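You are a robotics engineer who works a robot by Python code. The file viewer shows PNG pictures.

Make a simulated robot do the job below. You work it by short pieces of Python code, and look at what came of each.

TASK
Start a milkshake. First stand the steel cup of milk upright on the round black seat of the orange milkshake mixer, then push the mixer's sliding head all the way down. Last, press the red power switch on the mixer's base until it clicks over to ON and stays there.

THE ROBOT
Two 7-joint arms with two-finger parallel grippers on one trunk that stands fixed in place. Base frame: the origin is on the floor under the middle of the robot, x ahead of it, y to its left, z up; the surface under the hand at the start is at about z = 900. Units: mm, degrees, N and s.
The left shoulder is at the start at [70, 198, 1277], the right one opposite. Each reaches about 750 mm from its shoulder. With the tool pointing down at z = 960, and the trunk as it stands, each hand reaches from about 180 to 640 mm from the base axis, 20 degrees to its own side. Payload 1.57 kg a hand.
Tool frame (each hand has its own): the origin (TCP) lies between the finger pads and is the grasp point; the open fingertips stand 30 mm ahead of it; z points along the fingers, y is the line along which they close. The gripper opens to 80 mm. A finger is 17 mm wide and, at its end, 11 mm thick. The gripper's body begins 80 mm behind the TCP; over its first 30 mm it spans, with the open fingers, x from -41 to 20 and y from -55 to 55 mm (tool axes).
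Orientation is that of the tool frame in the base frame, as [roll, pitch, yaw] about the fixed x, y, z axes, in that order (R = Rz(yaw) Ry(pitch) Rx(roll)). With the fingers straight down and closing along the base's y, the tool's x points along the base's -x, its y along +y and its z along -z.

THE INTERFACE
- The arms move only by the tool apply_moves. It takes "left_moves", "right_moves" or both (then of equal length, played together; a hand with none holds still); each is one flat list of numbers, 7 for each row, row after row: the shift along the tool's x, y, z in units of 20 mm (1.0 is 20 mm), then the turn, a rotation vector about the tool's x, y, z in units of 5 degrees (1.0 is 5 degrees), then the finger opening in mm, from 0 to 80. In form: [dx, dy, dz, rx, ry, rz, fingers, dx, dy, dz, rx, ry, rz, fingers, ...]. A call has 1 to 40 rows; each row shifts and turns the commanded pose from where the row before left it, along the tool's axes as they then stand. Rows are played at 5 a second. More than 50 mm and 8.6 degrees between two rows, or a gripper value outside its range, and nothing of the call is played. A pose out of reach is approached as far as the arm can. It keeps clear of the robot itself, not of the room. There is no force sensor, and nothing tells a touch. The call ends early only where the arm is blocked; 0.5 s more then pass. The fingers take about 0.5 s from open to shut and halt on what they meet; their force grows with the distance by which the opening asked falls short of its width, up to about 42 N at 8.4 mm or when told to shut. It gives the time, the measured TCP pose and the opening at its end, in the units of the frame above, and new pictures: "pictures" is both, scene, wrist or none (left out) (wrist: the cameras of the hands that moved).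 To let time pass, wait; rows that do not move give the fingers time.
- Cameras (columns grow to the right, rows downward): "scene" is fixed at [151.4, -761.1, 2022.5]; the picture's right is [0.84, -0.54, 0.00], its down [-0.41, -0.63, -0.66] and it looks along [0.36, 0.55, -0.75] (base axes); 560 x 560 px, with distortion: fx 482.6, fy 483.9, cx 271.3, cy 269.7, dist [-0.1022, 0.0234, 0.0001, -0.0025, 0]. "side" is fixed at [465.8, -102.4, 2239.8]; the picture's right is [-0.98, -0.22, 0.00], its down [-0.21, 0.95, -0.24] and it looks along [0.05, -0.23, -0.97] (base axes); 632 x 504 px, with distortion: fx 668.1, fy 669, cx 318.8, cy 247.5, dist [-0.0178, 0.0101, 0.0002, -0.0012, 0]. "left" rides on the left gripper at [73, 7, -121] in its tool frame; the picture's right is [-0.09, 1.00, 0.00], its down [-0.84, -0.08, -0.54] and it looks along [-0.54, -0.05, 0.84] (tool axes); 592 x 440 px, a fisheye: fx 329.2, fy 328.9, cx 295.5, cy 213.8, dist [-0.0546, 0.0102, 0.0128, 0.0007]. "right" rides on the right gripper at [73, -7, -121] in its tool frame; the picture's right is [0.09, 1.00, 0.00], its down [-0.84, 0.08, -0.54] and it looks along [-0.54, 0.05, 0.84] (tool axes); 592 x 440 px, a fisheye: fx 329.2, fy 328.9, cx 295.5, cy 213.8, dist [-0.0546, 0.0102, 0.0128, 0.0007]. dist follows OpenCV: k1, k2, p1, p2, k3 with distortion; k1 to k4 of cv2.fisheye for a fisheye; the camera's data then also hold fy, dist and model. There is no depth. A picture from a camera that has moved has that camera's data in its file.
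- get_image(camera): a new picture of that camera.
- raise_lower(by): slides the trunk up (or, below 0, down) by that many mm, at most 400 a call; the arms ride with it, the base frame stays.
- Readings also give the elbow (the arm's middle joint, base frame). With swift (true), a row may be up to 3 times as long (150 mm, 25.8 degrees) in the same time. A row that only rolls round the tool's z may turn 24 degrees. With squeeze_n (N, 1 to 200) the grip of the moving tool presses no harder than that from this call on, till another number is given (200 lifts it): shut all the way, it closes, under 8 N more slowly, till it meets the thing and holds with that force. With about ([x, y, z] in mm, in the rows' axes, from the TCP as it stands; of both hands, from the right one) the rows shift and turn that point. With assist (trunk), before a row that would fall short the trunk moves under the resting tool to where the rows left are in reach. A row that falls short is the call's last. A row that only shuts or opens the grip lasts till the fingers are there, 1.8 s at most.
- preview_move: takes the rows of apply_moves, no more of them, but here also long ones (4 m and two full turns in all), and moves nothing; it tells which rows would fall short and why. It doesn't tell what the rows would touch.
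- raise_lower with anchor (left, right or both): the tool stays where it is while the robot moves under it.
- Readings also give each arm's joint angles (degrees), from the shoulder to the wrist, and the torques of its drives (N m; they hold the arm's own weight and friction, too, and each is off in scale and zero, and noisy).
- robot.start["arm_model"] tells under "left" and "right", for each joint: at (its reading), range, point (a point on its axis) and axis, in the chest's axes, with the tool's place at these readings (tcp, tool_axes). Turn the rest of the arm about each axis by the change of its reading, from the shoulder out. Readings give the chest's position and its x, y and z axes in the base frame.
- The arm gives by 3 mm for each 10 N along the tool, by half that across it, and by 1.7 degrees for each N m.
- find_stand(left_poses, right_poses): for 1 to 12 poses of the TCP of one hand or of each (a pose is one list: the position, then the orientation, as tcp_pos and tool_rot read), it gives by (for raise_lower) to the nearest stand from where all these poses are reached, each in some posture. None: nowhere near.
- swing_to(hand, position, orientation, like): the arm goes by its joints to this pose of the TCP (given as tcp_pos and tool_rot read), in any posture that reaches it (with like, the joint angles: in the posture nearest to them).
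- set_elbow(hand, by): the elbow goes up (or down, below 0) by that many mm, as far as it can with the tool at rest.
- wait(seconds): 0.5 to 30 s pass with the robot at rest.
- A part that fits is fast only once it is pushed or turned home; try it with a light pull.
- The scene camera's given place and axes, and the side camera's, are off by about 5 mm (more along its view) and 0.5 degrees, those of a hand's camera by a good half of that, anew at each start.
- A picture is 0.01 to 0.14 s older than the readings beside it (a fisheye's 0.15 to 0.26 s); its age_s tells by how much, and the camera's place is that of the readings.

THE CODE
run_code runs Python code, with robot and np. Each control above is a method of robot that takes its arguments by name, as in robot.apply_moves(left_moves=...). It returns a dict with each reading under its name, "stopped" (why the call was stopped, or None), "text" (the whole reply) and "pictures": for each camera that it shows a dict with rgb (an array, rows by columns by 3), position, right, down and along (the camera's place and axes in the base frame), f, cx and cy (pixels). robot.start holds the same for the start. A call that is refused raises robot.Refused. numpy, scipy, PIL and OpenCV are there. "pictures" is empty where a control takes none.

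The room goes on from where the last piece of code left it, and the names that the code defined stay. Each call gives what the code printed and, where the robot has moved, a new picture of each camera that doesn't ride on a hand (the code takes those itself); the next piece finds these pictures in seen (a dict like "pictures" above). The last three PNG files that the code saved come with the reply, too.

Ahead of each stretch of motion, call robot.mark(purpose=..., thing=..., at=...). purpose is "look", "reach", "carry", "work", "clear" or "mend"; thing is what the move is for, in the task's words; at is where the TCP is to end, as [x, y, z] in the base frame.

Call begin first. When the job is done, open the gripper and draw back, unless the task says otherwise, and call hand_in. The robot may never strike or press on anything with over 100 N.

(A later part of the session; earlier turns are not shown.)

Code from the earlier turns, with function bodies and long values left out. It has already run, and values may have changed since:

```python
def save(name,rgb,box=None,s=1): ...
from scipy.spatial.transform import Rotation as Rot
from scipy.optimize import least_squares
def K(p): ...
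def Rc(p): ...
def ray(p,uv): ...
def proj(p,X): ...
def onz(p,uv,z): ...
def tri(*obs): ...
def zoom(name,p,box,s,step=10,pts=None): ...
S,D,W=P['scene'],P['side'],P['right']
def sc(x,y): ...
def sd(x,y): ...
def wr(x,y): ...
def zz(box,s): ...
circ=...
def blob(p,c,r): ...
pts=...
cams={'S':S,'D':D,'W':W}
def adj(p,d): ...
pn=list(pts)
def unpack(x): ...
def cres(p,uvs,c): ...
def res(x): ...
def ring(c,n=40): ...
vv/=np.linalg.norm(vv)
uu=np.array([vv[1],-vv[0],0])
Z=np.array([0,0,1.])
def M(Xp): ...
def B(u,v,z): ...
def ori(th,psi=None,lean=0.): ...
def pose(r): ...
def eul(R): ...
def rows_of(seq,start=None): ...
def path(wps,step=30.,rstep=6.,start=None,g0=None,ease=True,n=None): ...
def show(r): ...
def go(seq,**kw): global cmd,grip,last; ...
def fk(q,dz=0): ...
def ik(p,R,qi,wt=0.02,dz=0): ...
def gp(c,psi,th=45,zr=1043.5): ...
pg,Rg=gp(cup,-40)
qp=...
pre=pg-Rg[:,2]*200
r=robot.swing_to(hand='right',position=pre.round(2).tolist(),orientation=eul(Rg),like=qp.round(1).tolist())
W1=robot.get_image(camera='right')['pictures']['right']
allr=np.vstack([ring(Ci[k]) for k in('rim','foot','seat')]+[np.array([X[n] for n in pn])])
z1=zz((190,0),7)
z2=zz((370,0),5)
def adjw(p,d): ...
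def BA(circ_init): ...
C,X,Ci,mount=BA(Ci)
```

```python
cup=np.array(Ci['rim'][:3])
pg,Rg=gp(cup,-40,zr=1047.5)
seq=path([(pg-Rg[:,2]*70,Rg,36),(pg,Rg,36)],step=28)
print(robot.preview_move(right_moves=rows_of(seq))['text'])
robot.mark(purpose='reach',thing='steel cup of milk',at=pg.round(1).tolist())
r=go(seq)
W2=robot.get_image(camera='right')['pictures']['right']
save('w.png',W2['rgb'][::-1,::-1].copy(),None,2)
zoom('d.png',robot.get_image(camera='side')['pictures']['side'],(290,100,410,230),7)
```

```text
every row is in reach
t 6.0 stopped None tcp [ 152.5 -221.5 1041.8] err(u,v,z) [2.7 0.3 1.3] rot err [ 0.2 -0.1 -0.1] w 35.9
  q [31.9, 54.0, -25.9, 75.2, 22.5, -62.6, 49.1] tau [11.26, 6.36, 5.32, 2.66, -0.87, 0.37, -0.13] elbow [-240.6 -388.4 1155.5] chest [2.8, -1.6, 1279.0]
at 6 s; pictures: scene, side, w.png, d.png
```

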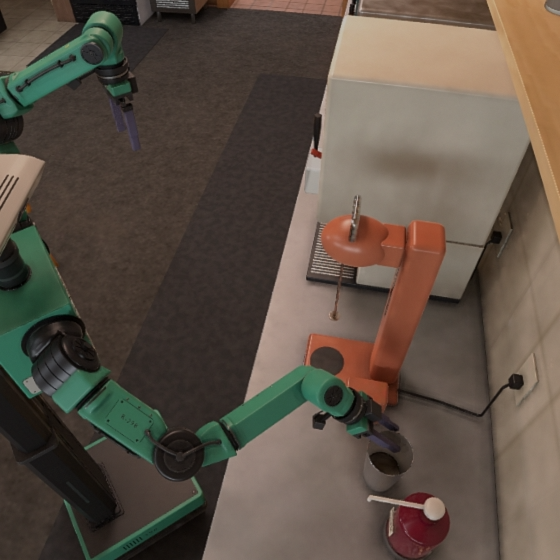

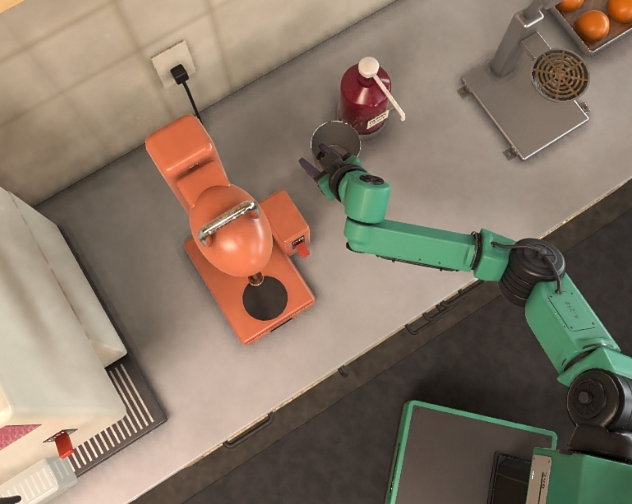

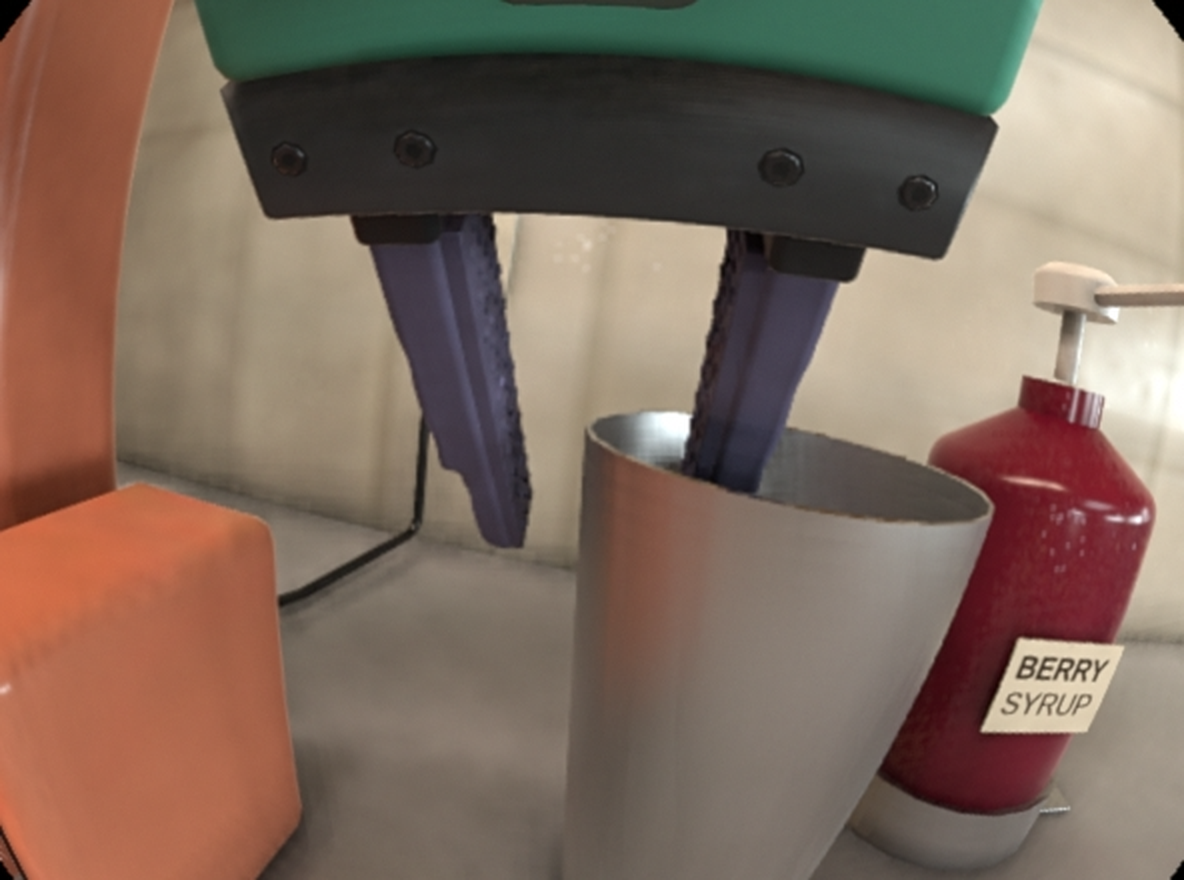

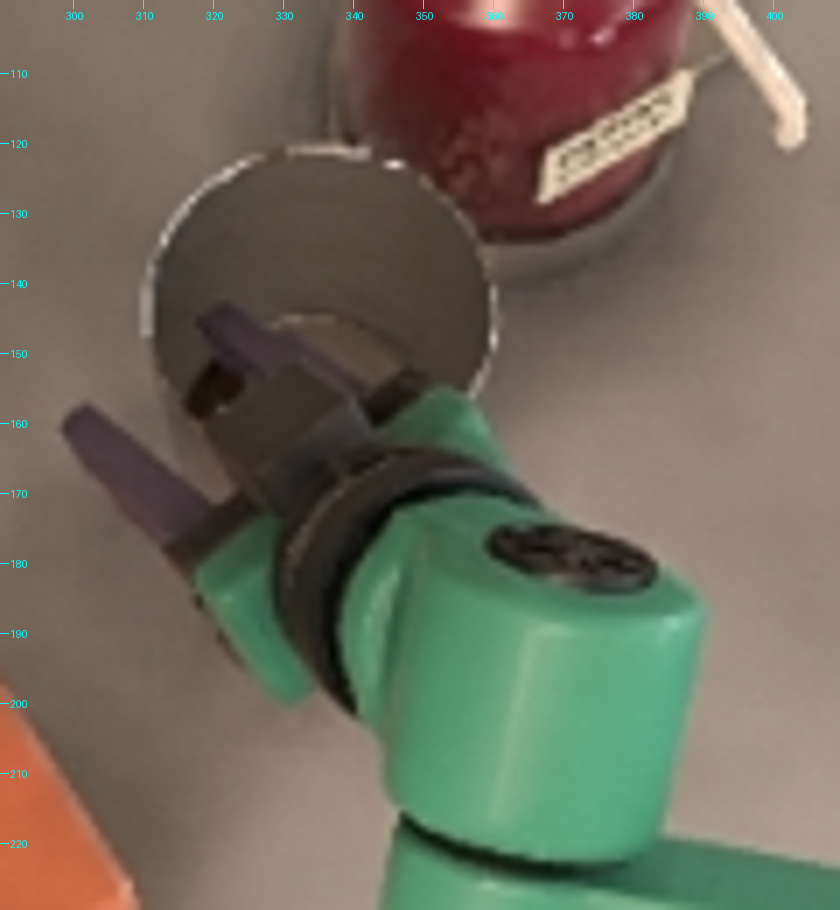

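```python
def fl(L): return [np.array([591-((x+.5)/2-.5),439-((y+.5)/2-.5)]) for x,y in L]
cams['W2']=W2
circ['rim'].append(('W2',fl([(587,430),(605,417),(650,411),(685,413),(800,429),(870,446),(930,466),(975,488),(992,506),(975,519),(930,522),(860,517),(780,500),(700,478),(640,459),(605,444)])))
C,X,Ci,mount=BA(Ci)
p,R=pose(last); print('rim centre in tool',R.T@(Ci['rim'][:3]-p))
a=np.array([np.cos(np.radians(-40)),np.sin(np.radians(-40)),0]); y=np.cross(Z,a)
print('tcp rel. rim (a,y,z)',(p-Ci['rim'][:3])@np.c_[a,y,Z])
zoom('a.png',W2,(80,0,330,250),4,step=20,pts=proj(C['W2'],np.vstack([ring(Ci['rim'],60)])))
```

```text
[[-1.4   0.46 -0.99  0.34  0.19 -0.15]
 [ 0.33 -0.55 -6.15 -0.09 -0.01  0.18]
 [ 1.69 -1.04 -2.77 -0.27 -0.08 -0.15]
 [-0.    0.12 -0.43 -0.   -0.    0.02]
 [-0.25  0.06  0.   -0.01 -0.03 -0.06]
 [ 0.4  -0.27  0.18 -0.03  0.02  0.02]] 0.4430694122555082
whisk [  -3.1   -2.  1126.8]
pump [ 231.9 -381.5 1117.3]
spout [ 116.4 -382.6 1104. ]
swA [  20.5 -122.2  961.9]
swB [  18.6 -104.7  965.1]
swC [  45.8 -120.6  973.3]
swD [  44.2 -104.5  976.2]
cn [-55.8 -83.8 915.8]
cf [-55.9  75.1 917.3]
ha [   7.4  -39.3 1449.4]
hb [   8.    32.4 1448.9]
plA [  48.5 -127.  1002.4]
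plB [  48.2  -99.2 1002.8]
rim [ 157.4 -264.8 1050. ] 47.2
foot [ 157.4 -264.8  912.1] 37.0
milk [ 157.4 -264.8  952.2] 38.7
seat [ -2.1  -3.  925.8] 44.8
rim centre in tool [ -4.2 -44.1  -3. ]
tcp rel. rim (a,y,z) [-0.7 43.6 -8.2]
at 6 s; pictures: a.png
```

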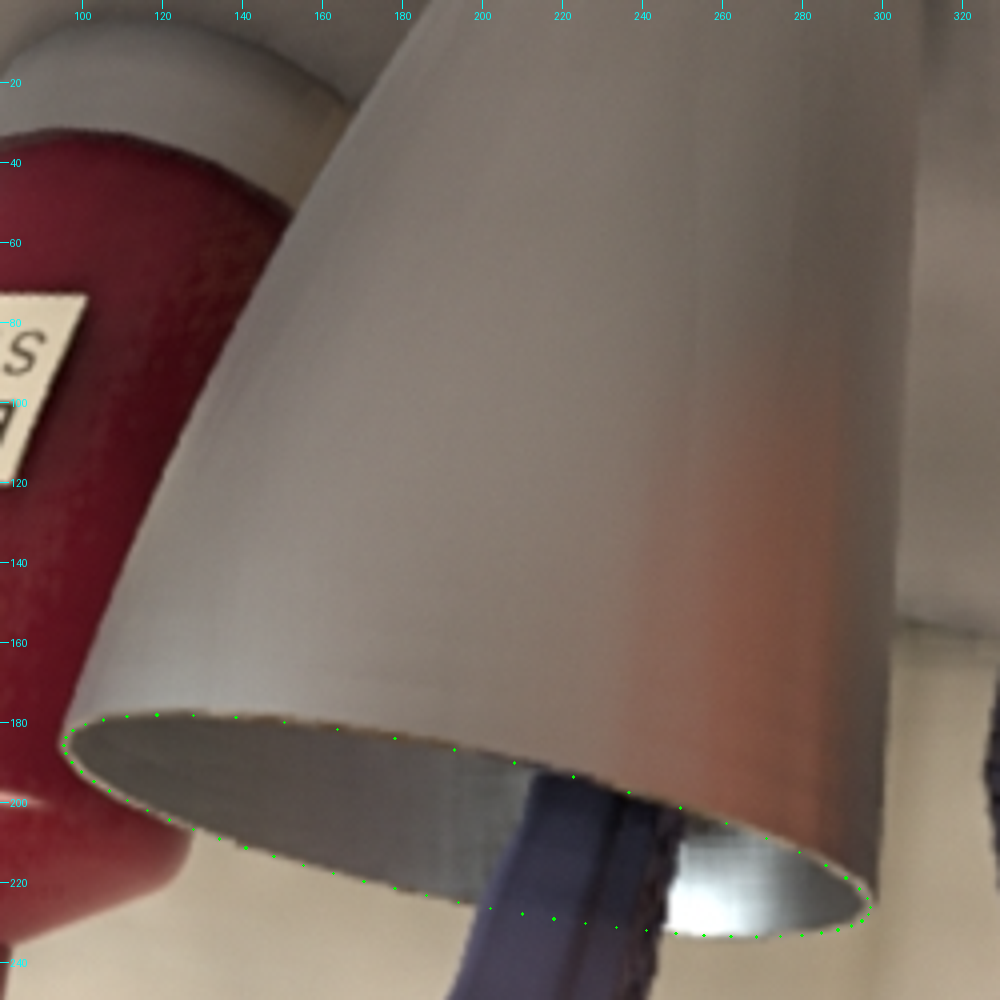

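```python
r=go([(pg,Rg,22),(pg,Rg,10),(pg,Rg,0),(pg,Rg,0)])
W3=robot.get_image(camera='right')['pictures']['right']
save('w.png',W3['rgb'][::-1,::-1].copy(),None,2)
```

```text
t 7.4 stopped None tcp [ 152.9 -221.3 1042.3] err(u,v,z) [3.2 0.4 1.8] rot err [-0.3  0.5 -0.1] w 10.0
  q [33.0, 53.7, -26.3, 74.5, 23.1, -63.5, 48.1] tau [10.62, 6.7, 5.27, 2.48, -0.86, 0.49, 0.02] elbow [-243.1 -385.8 1154.4] chest [2.8, -1.6, 1279.0]
at 7 s; pictures: scene, side, w.png
```

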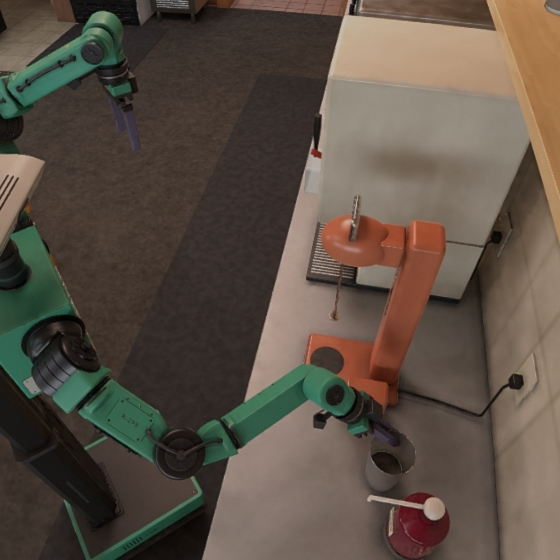

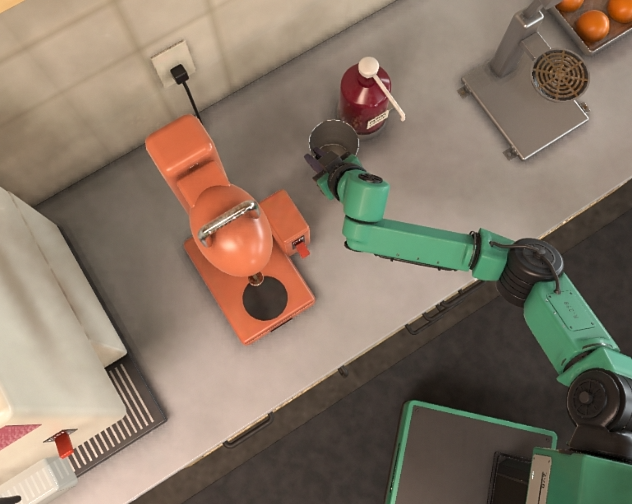

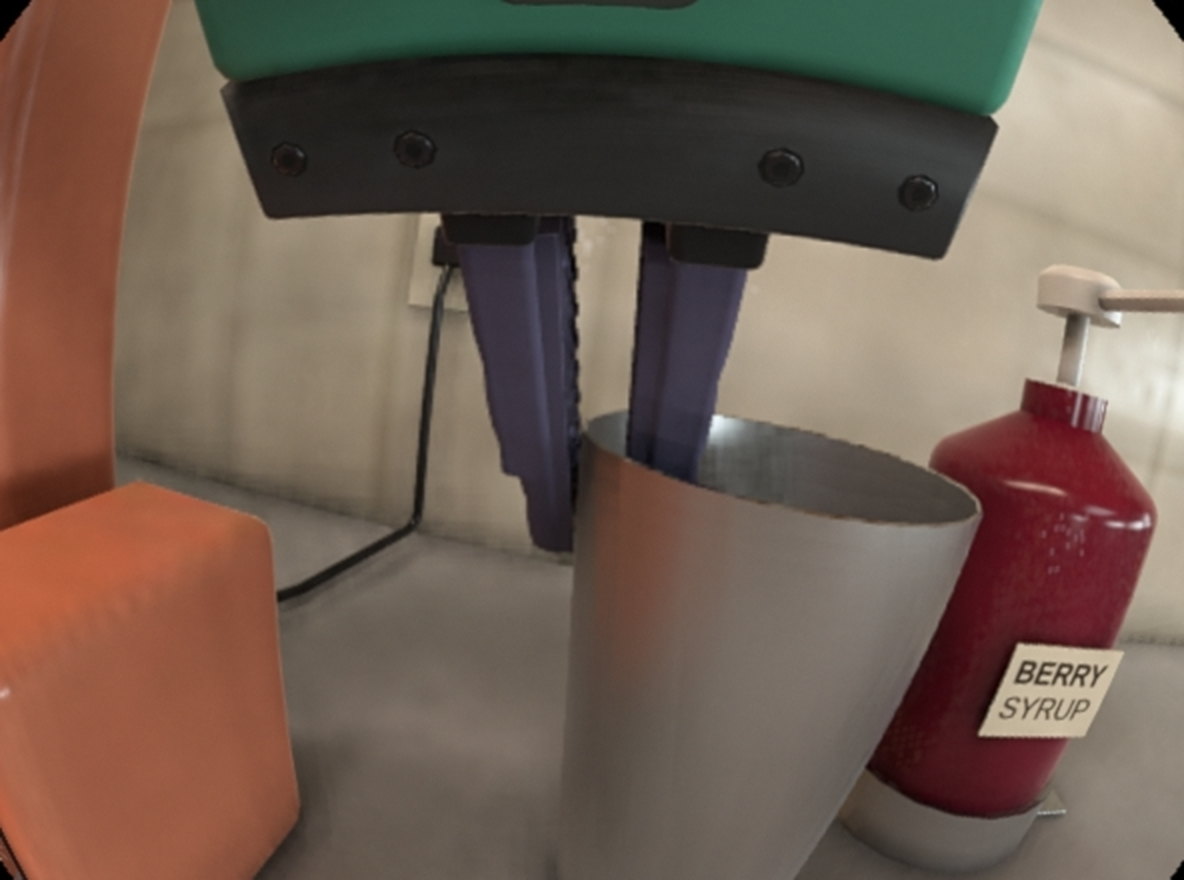

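```python
def Rz(d): return Rot.from_euler('z',d,degrees=True).as_matrix()
cup0=B(160.,-263.,1050.); off=pg-cup0
def hold(u,v,dz,psi):
    Q=Rz(psi+40); return (B(u,v,1050+dz)+Q@off,Q@Rg,0)
final=hold(-2,-3,14,-22)
robot.mark(purpose='carry',thing='steel cup of milk',at=final[0].round(1).tolist())
seq=path([hold(160,-263,18,-40),hold(145,-262,36,-40),hold(110,-258,38,-39)],step=14)
print(robot.preview_move(right_moves=rows_of(seq))['text'])
r=go(seq)
W4=robot.get_image(camera='right')['pictures']['right']
save('w.png',W4['rgb'][::-1,::-1].copy(),None,2)
```

```text
every row is in reach
t 10.2 stopped None tcp [ 100.4 -218.1 1078.3] err(u,v,z) [ 1.4 -1.2 -0.2] rot err [ 0.   0.3 -0.1] w 9.9
  q [20.3, 62.6, -18.6, 96.6, 26.2, -72.6, 55.8] tau [11.01, 9.06, 7.9, 3.11, -1.81, 0.51, -0.14] elbow [-253.2 -432.5 1169.8] chest [3.8, -1.6, 1279.8]
at 10 s; pictures: scene, side, w.png
```

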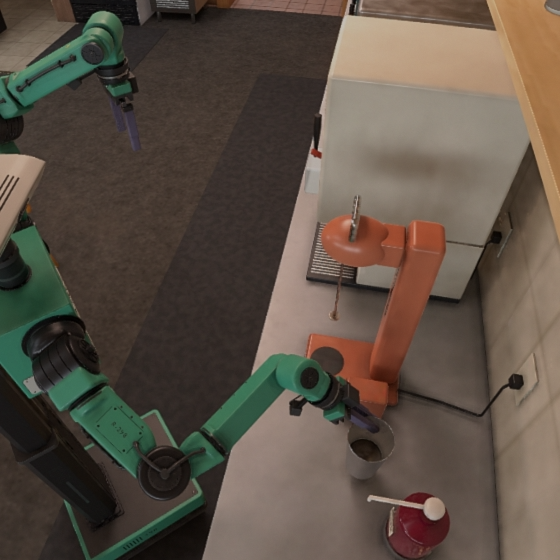

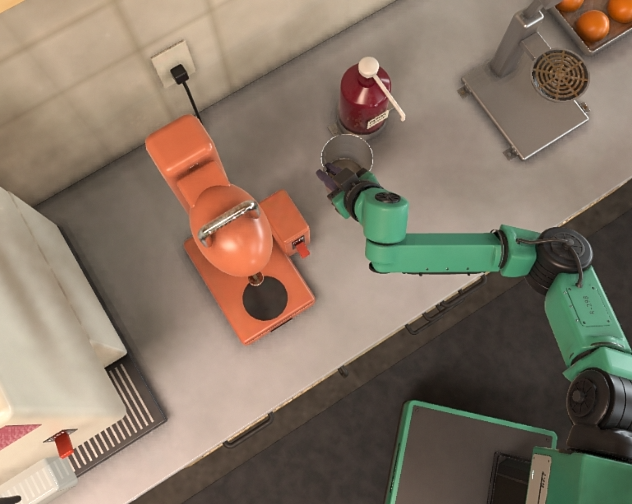

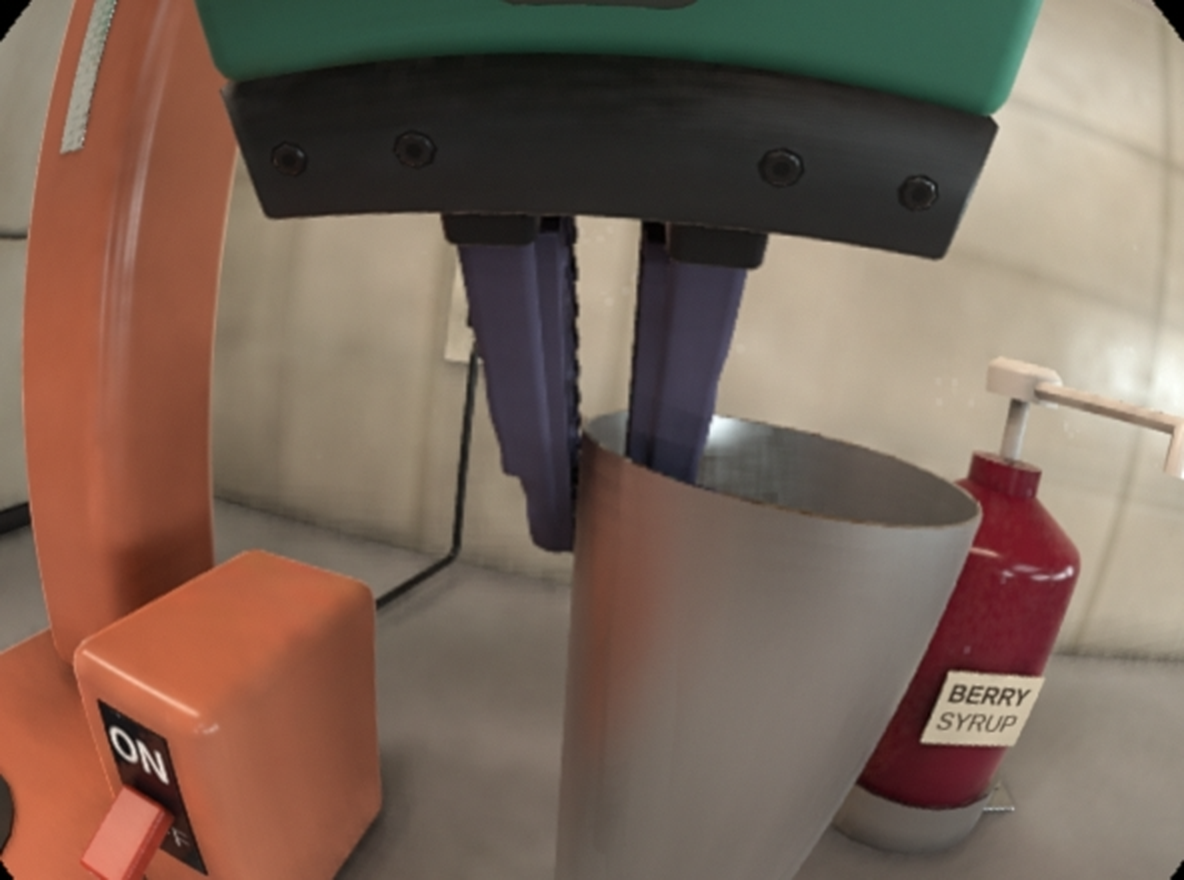

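```python
S4,D4=seen['scene'],seen['side']
zoom('a.png',W4,(90,0,330,250),4,step=20)
zoom('b.png',S4,(335,410,410,490),11)
zoom('c.png',W4,(480,0,592,130),8)
```

```text
at 10 s; pictures: a.png, b.png, c.png
```

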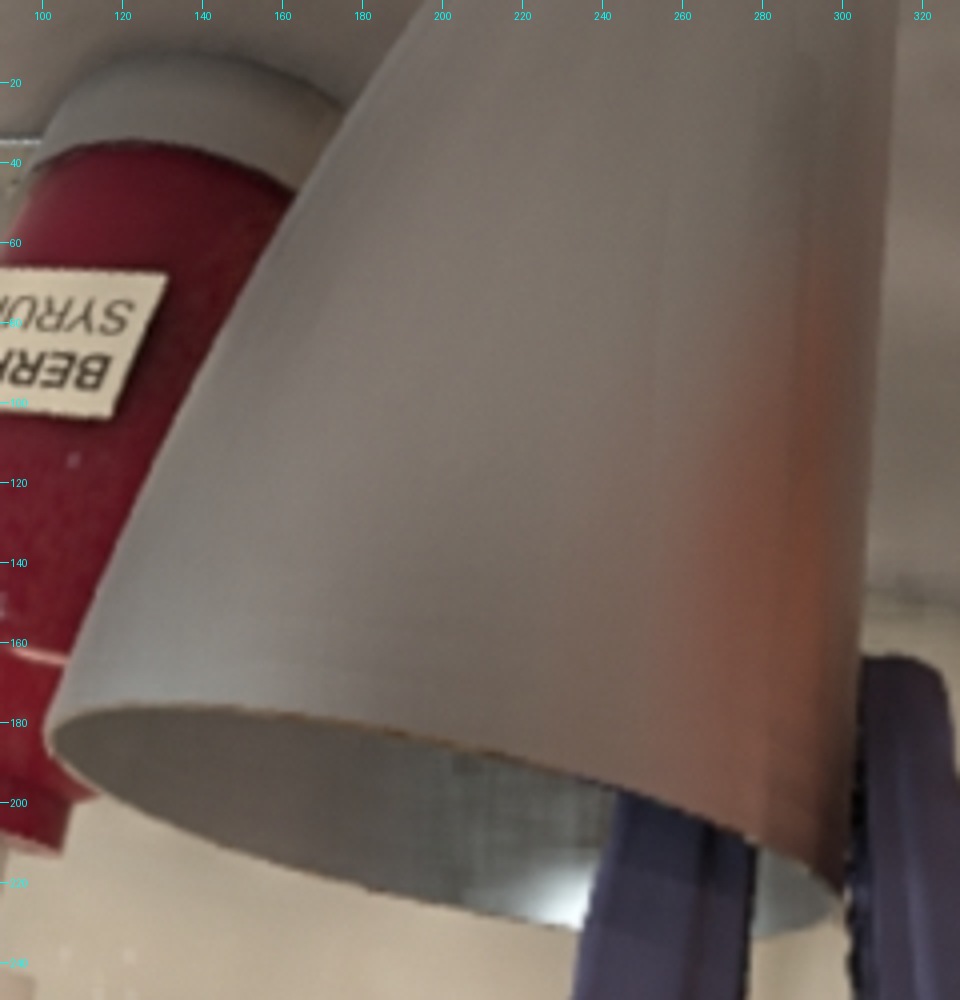

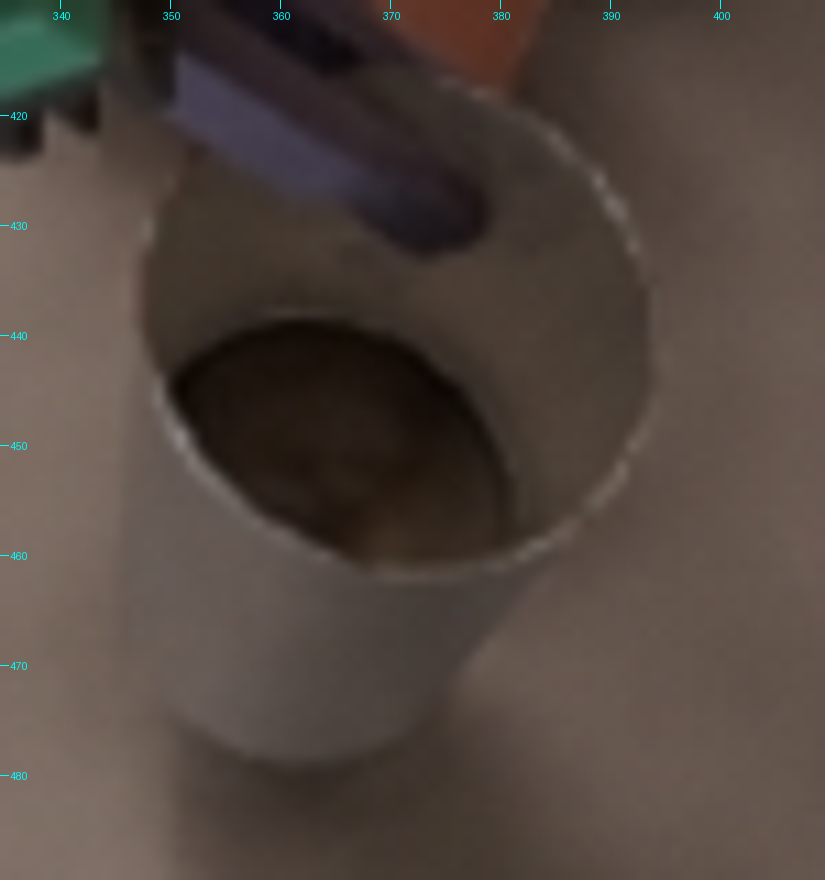

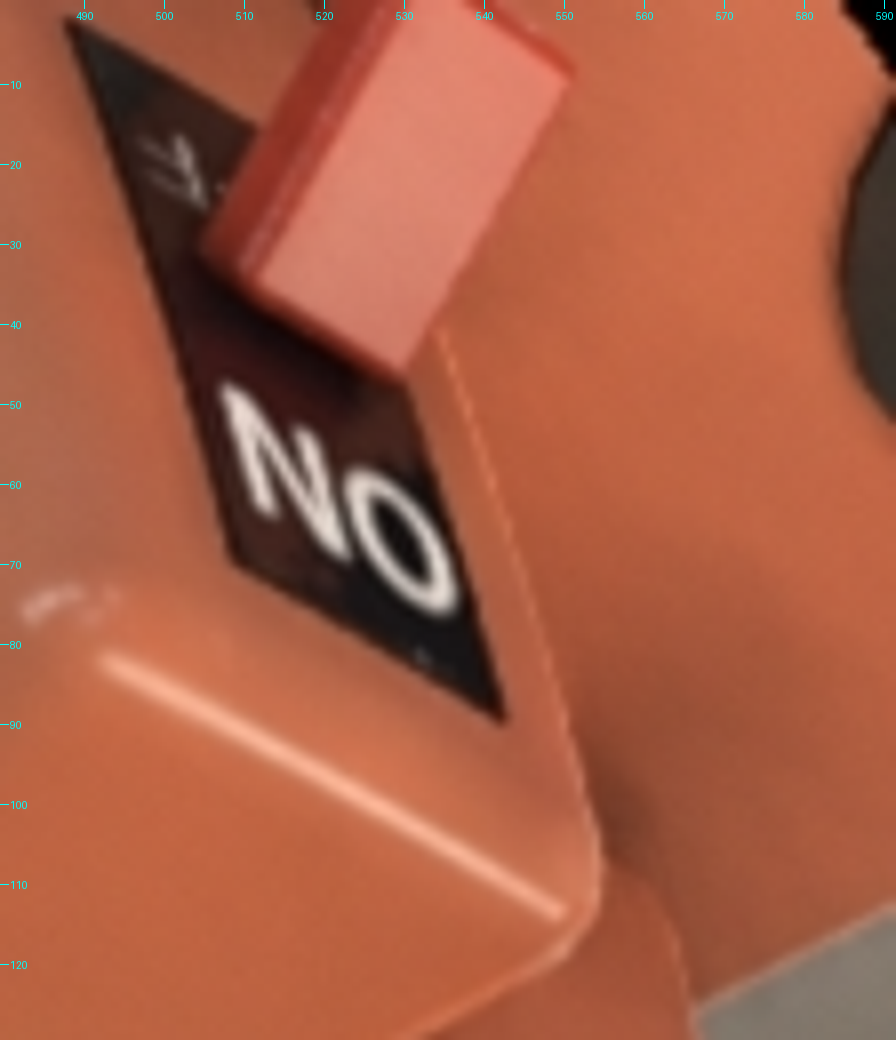

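```python
cams['W4']=W4
z3=zz((480,0),8)
pts['plA'].append(('W4',z3([(230,565)])[0])); pts['plB'].append(('W4',z3([(510,725)])[0]))
pts['swC'].append(('W4',z3([(248,280)])[0])); pts['swD'].append(('W4',z3([(406,381)])[0])); pts['swB'].append(('W4',z3([(576,76)])[0]))
pts['plC']=[('W4',z3([(64,17)])[0]),('W1',z2([(259,10)])[0]),('W',np.array([243.2,134.3]))]
circ['seat'].append(('W4',z3([(838,280),(850,190),(852,360)])))
C,X,Ci,mount=BA(Ci)
za=zz((90,0),4); zb=zz((335,410),11)
rimW=za([(50,738),(75,715),(140,707),(220,707),(340,720),(460,745),(580,779),(700,820),(790,862),(835,905),(800,932),(560,925),(440,905),(300,868),(180,829),(100,792)])
silW=za([(420,8),(350,113),(298,192),(220,327),(140,485),(75,640),(895,30),(887,200),(878,380),(869,520),(864,630)])
rimS=zb([(470,88),(555,138),(615,207),(655,320),(625,470),(540,545),(420,578),(280,530),(180,437),(145,320),(150,225)])
footS=zb([(175,712),(240,752),(305,765),(370,750),(420,718)])
def cupfit(W,rimW,silW,extra,x0):
    def geo(x):
        ax=np.array([x[3],x[4],1.])@np.array([uu,vv,Z]); ax/=np.linalg.norm(ax); return x[:3],ax
    def cd(p,uv,c,ax,r):
        e1=np.cross(ax,uu);e1/=np.linalg.norm(e1);e2=np.cross(ax,e1);t=np.linspace(0,2*np.pi,361)
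        U=proj(p,c+r*(np.outer(np.cos(t),e1)+np.outer(np.sin(t),e2)))
        i=np.argmin(np.linalg.norm(U[:-1]-uv,axis=1)); d=U[i+1]-U[i-1 if i else 359]; d/=np.linalg.norm(d); e=uv-U[i]; return e[0]*d[1]-e[1]*d[0]
    def f(x):
        c,ax=geo(x); r=[cd(W,uv,c,ax,47.2) for uv in rimW]
        for uv in silW:
            o,d=ray(W,uv); s=np.linspace(60,330,1500); Q=o+np.outer(s,d)-c; h=-(Q@ax); rad=np.linalg.norm(Q+np.outer(h,ax),axis=1)
            r.append(np.min(rad-(x[6]-h*x[5]))*2)
        for p,uvs,h,rr in extra: r+=[cd(p,uv,c-h*ax,ax,rr) for uv in uvs]
        r.append((x[6]-47.8)*3)
        return np.array(r)
    s=least_squares(f,x0,diff_step=None,x_scale=[1,1,1,.01,.01,.01,1]); c,ax=geo(s.x); print('rim',M(c),'tilt u,v deg',np.degrees(s.x[3:5]),'taper',np.degrees(s.x[5]).round(2),s.x[6].round(1),'foot',M(c-138*ax),np.sqrt(np.mean(s.fun**2)).round(2)); return c,ax
x0=np.r_[B(110,-258,1088),0,0,.07,47.8]
c4,ax4=cupfit(C['W4'],rimW,silW,[(C['S'],rimS,0,47.2),(C['S'],footS,138,37)],x0)
cupfit(C['W4'],rimW,silW,[],x0)
p4,R4=pose(last)
```

```text
[[-1.31  0.73 -1.28  0.32  0.2  -0.16]
 [ 0.2  -0.49 -5.53 -0.08 -0.02  0.16]
 [ 1.58 -1.12 -2.64 -0.26 -0.07 -0.16]
 [-0.02  0.09 -0.42  0.   -0.01  0.02]
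 [-0.18 -0.04 -0.06 -0.   -0.03 -0.08]
 [ 0.41 -0.43  0.15 -0.03  0.02  0.02]
 [-0.07  0.28  0.09 -0.01  0.    0.03]] 0.4576241231849136
whisk [  -3.1   -2.  1126.4]
pump [ 232.  -381.6 1117.1]
spout [ 116.5 -382.8 1103.9]
swA [  20.6 -122.3  961.2]
swB [  19.4 -104.7  963.3]
swC [  44.9 -120.9  974.7]
swD [  44.4 -104.4  975.5]
cn [-55.7 -83.7 914.9]
cf [-55.7  75.4 916.2]
ha [   7.5  -39.4 1449.1]
hb [   8.2   32.4 1448.4]
plA [  48.9 -127.  1001.9]
plB [  47.9  -99.3 1002.6]
plC [  49.7 -126.   944.2]
rim [ 157.5 -264.9 1049.7] 47.2
foot [ 157.5 -264.9  911.9] 37.0
milk [ 157.5 -264.9  951.9] 38.7
seat [ -1.8  -2.8 924.7] 44.9
rim [ 110.9 -259.8 1086.5] tilt u,v deg [-0.3 -0.6] taper 4.78 48.2 foot [ 111.7 -258.3  948.5] 0.44
rim [ 110.5 -259.8 1086.5] tilt u,v deg [-0.3 -0.7] taper 4.83 48.1 foot [ 111.1 -258.2  948.5] 0.4
at 10 s; pictures: none, as the robot has not moved
```

```python
seq=path([hold(15,-228,38,-35),hold(-55,-152,38,-30),hold(-60,-72,38,-26),hold(-32,-17,37,-23),hold(-3,-2.5,28,-22)],step=26)
t=robot.preview_move(right_moves=rows_of(seq))['text']; print(t,len(seq))
if 'every row' in t:
    r=go(seq)
    W5=robot.get_image(camera='right')['pictures']['right']
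    save('w.png',W5['rgb'][::-1,::-1].copy(),None,2)
    S5=robot.get_image(camera='scene')['pictures']['scene']
    p,R=pose(last); c5=p+R@R4.T@(c4-p4); ax5=R@R4.T@ax4; f5=c5-138*ax5; print('rim',M(c5),'foot',M(f5),ax5@np.c_[uu,vv,Z]*57.3)
    zoom('s.png',S5,(280,290,380,400),9,pts=proj(C['S'],np.vstack([ring(np.r_[c5,47.2]),ring(np.r_[f5,36.5]),ring(Ci['seat'])])))
```

```text
every row is in reach 17
t 14.8 stopped None tcp [ -28.1   33.9 1069.7] err(u,v,z) [-2.6  0.3  1.2] rot err [-0.3  0.   0.1] w 9.9
  q [45.8, 32.7, -48.4, 91.5, 12.3, -83.3, 59.2] tau [12.81, 2.05, 5.51, 2.51, -0.92, -0.03, -0.18] elbow [-249.7 -287.9 1133.1] chest [2.2, 0.8, 1278.5]
rim [  -5.8   -2.8 1078.1] foot [ -4.9  -1.8 940.1] [-0.4 -0.4 57.3]
at 15 s; pictures: scene, side, w.png, s.png
```

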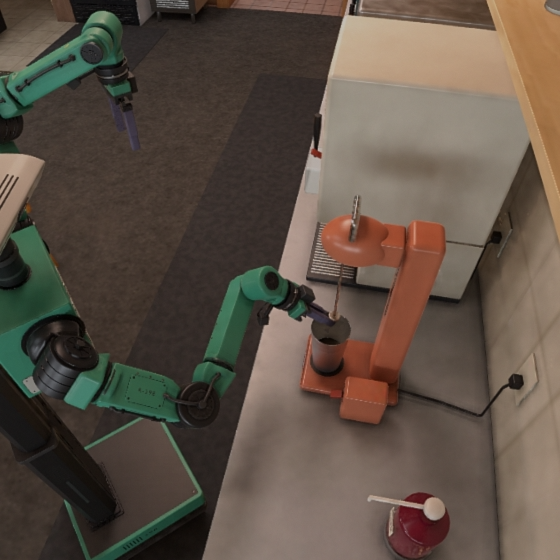

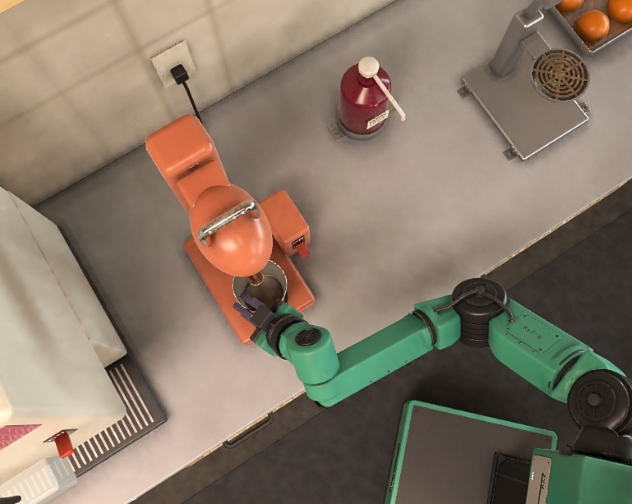

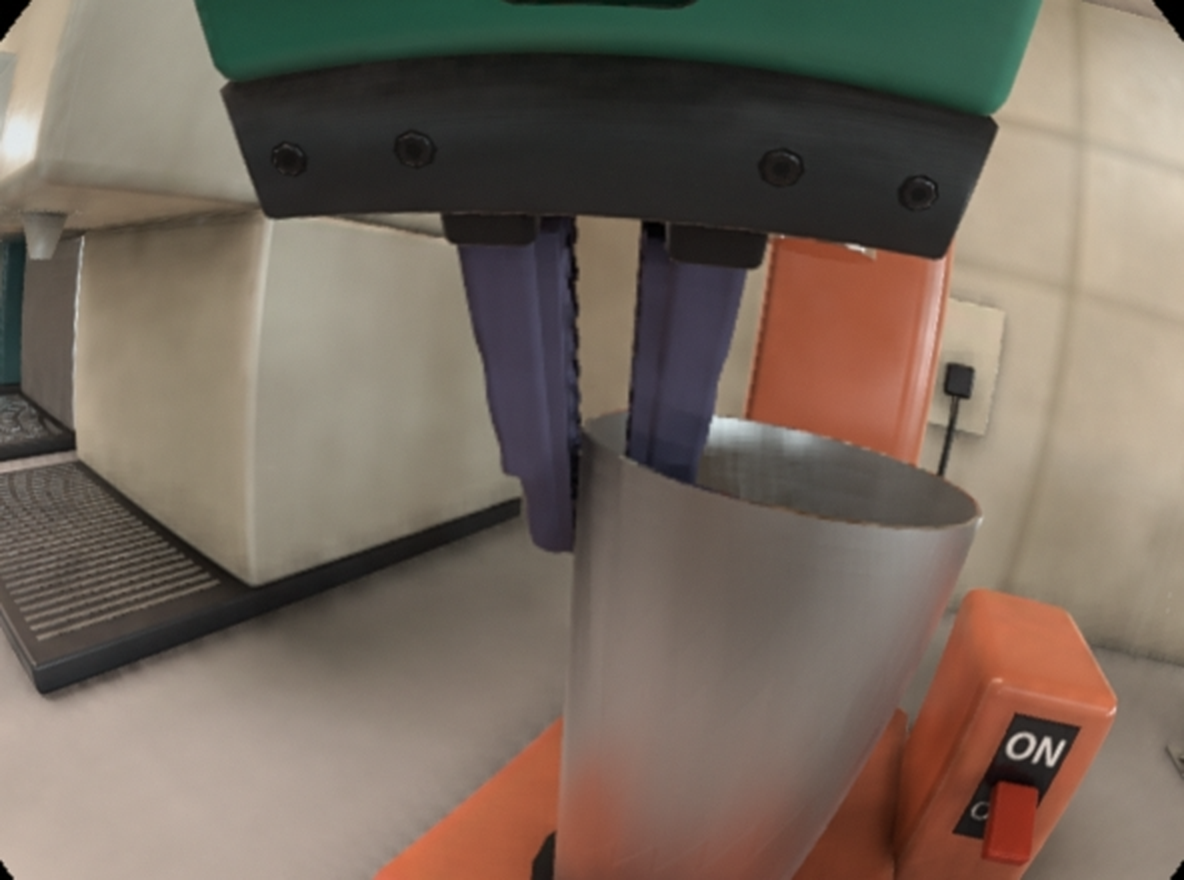

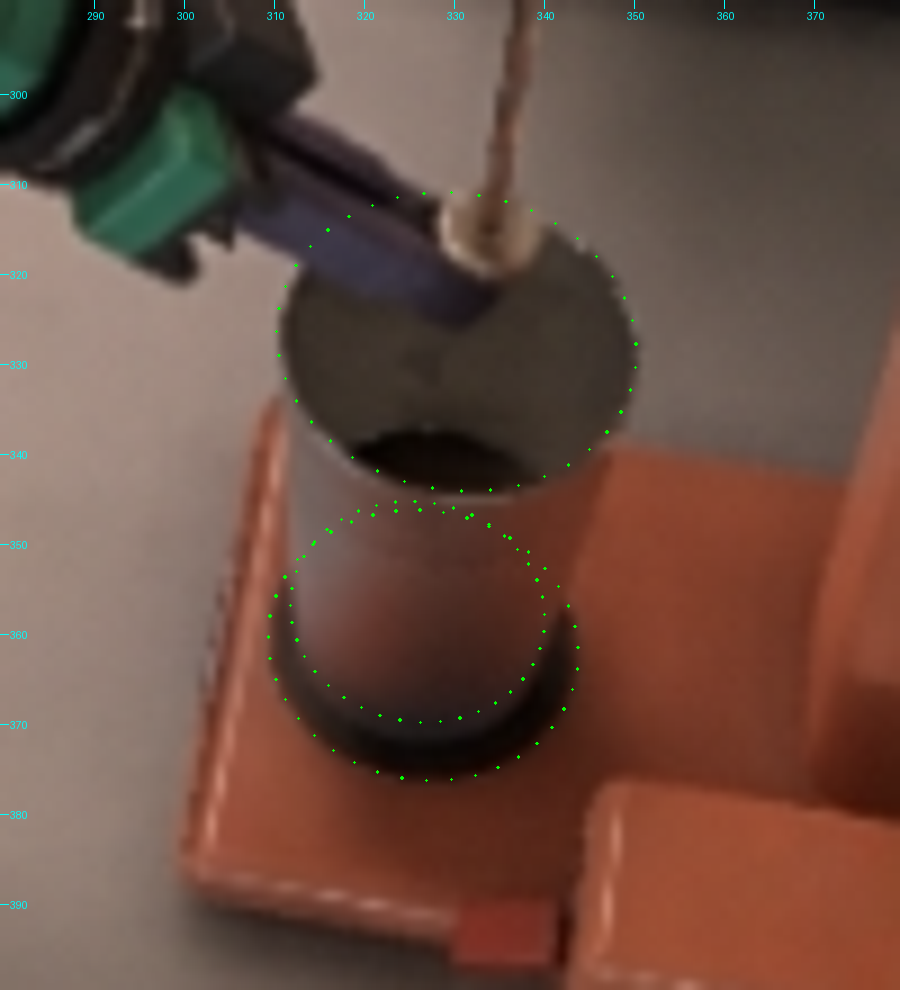

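```python
zoom('a.png',W5,(20,0,125,110),9)
zoom('b.png',W5,(530,70,592,135),12)
zoom('c.png',D,(130,395,185,445),14)
```

```text
at 15 s; pictures: a.png, b.png, c.png
```

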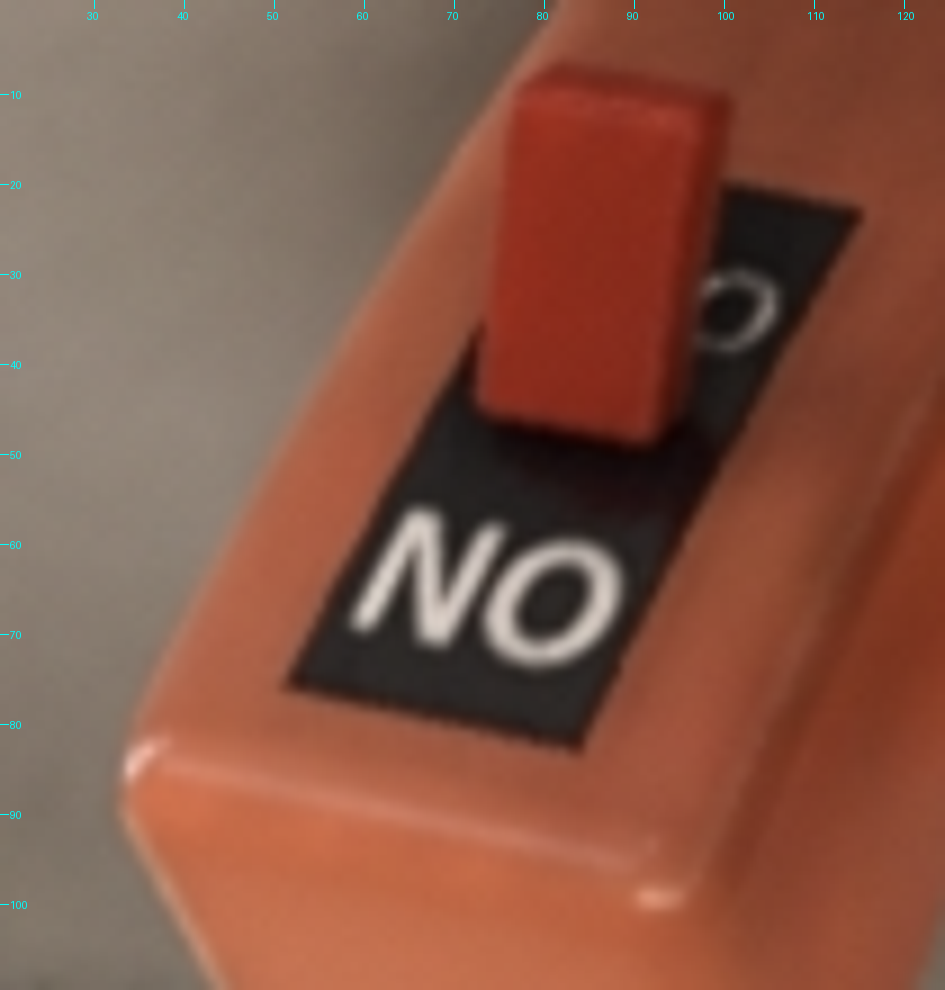

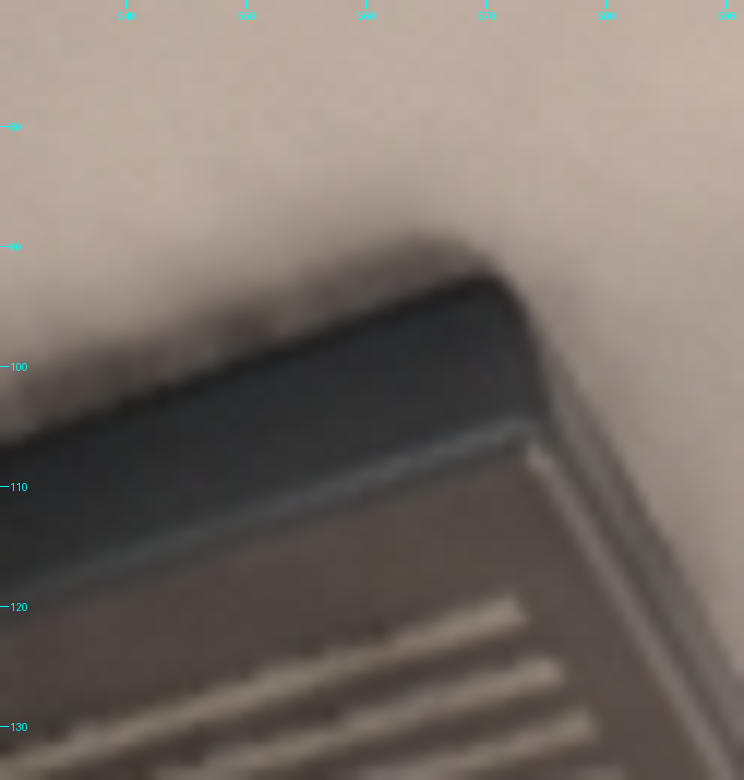

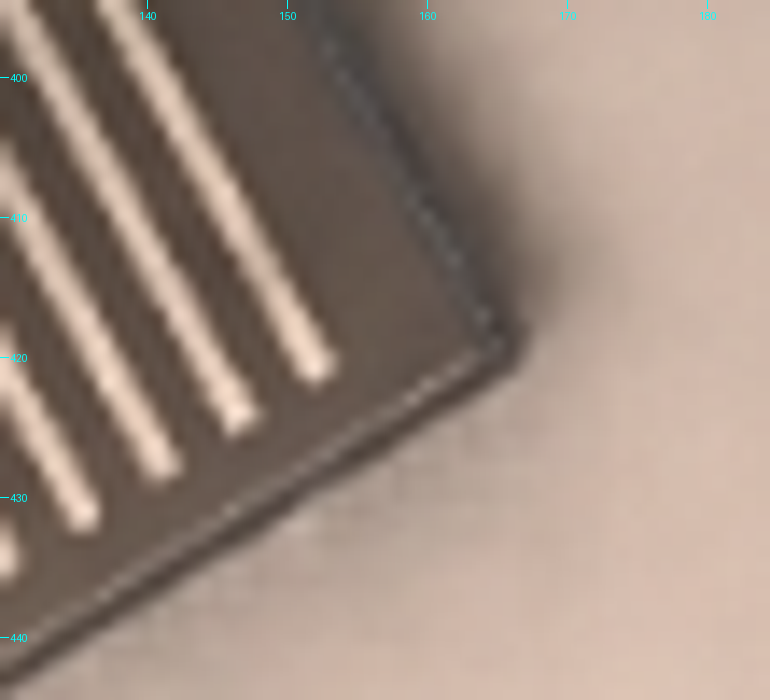

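```python
cams['W5']=W5
z5=zz((20,0),9)
pts['plA'].append(('W5',z5([(282,688)])[0])); pts['plB'].append(('W5',z5([(582,752)])[0]))
pts['swC'].append(('W5',z5([(476,412)])[0])); pts['swD'].append(('W5',z5([(658,446)])[0]))
pts['swA'].append(('W5',z5([(510,92)])[0])); pts['swB'].append(('W5',z5([(698,118)])[0]))
pts['trayb']=[('W5',zz((530,70),12)([(490,270)])[0]),('D',zz((130,395),14)([(528,340)])[0])]
pts['slat']=[('W5',zz((530,70),12)([(520,606)])[0]),('D',zz((130,395),14)([(322,378)])[0])]
circ['seat'].append(('W5',fl([(533,872),(540,850),(552,833)])))
C,X,Ci,mount=BA(Ci)
for k in ('plA','plB'): print(k,M(onz(C['W5'],z5([(864,209)])[0],944)))
print('paddle lower tip edge at u=23?',[M(onz(C['W5'],z5([(735,98)])[0],z)) for z in (953,955,957,959)])
```

```text
[[-1.07  0.81 -1.53  0.3   0.17 -0.16]
 [ 0.56 -0.79 -7.31 -0.13 -0.02  0.18]
 [ 1.79 -0.4  -2.14 -0.25 -0.17 -0.14]
 [-0.09  0.06 -0.41  0.01 -0.02  0.  ]
 [-0.16 -0.1   0.07 -0.01 -0.03 -0.09]
 [ 0.24 -0.41  0.16 -0.02  0.01  0.02]
 [-0.18  0.22  0.11 -0.01  0.01  0.02]
 [ 0.35  0.19 -0.12 -0.01  0.    0.03]] 0.47469810122636913
whisk [  -2.3   -2.5 1127.1]
pump [ 232.4 -381.5 1117.7]
spout [ 117.  -382.7 1104.4]
swA [  21.3 -122.6  963.2]
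swB [  19.9 -105.   964. ]
swC [  45.3 -121.5  976.4]
swD [  45.4 -104.3  976.1]
cn [-54.8 -84.2 916.3]
cf [-54.8  74.6 917.6]
ha [   7.9  -39.6 1449.3]
hb [   8.5   32.1 1448.7]
plA [  49.5 -127.2 1002.6]
plB [  48.9  -98.9 1002.7]
plC [  50.3 -126.2  945.2]
trayb [-101.3  277.   901.1]
slat [-92.  299.7 919.5]
rim [ 158.1 -265.  1050.3] 47.2
foot [ 158.1 -265.   912.5] 36.9
milk [ 158.1 -265.   952.8] 38.6
seat [ -1.   -3.6 926.2] 44.7
plA [  51.7 -100.2  944. ]
plB [  51.7 -100.2  944. ]
paddle lower tip edge at u=23? [array([  29.4, -107.9,  953. ]), array([  26.9, -106.8,  955. ]), array([  24.5, -105.7,  957. ]), array([  22. , -104.6,  959. ])]
at 15 s; pictures: none, as the robot has not moved
```

```python
seq=[hold(-0.5,-3.2,27.8,-22),hold(0.5,-3.5,27,-22),hold(0.5,-3.5,25.5,-22),hold(0.5,-3.5,24,-22)]
r=go(seq)
W6=robot.get_image(camera='right')['pictures']['right']
S6=robot.get_image(camera='scene')['pictures']['scene']
p,R=pose(last); c5=p+R@R4.T@(c4-p4); ax5=R@R4.T@ax4; f5=c5-149.5*ax5; print('rim',M(c5),'foot',M(f5),ax5@np.c_[uu,vv,Z]*57.3)
zoom('s.png',S6,(290,305,365,390),11)
from scipy.ndimage import map_coordinates, gaussian_filter1d
def edges(W):
    g=W['rgb'].astype(float); out=[]
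    for (a,b) in [((150,168),(150,184)),((200,176),(200,192)),((130,196),(130,214)),((170,208),(170,224)),((305,15),(321,15)),((304,60),(320,60))]:
        t=np.linspace(0,1,161); xs=a[0]+(b[0]-a[0])*t; ys=a[1]+(b[1]-a[1])*t
        v=np.array([gaussian_filter1d(map_coordinates(g[:,:,k],[ys,xs],order=3),6,order=1) for k in range(3)])
        i=np.argmax(np.linalg.norm(v,axis=0)); out.append(ys[i] if a[0]==b[0] else xs[i])
    return np.round(out,1)
for w in (W3,W4,W5,W6): print(edges(w))
save('w.png',W6['rgb'][::-1,::-1].copy(),None,2)
```

```text
t 16.0 stopped None tcp [ -24.1   32.7 1069.7] err(u,v,z) [-2.1  0.1  5.2] rot err [-0.5 -0.1 -0.3] w 9.9
  q [46.0, 32.6, -48.3, 90.5, 12.4, -82.8, 58.8] tau [8.29, 1.52, 3.17, 1.08, -0.04, -0.28, 0.0] elbow [-249.  -287.3 1134.8] chest [2.3, 0.8, 1280.6]
rim [  -2.    -4.2 1078.3] foot [ -0.8  -3.6 928.8] [-0.5 -0.2 57.3]
[177.2 187.  205.6 219.2 312.  310.1]
[176.1 184.5 204.9 218.7 313.5 310.9]
[175.8 186.1 205.1 218.8 313.9 311.1]
[176.1 185.7 205.1 218.6 313.6 310.7]
at 16 s; pictures: scene, side, s.png, w.png
```

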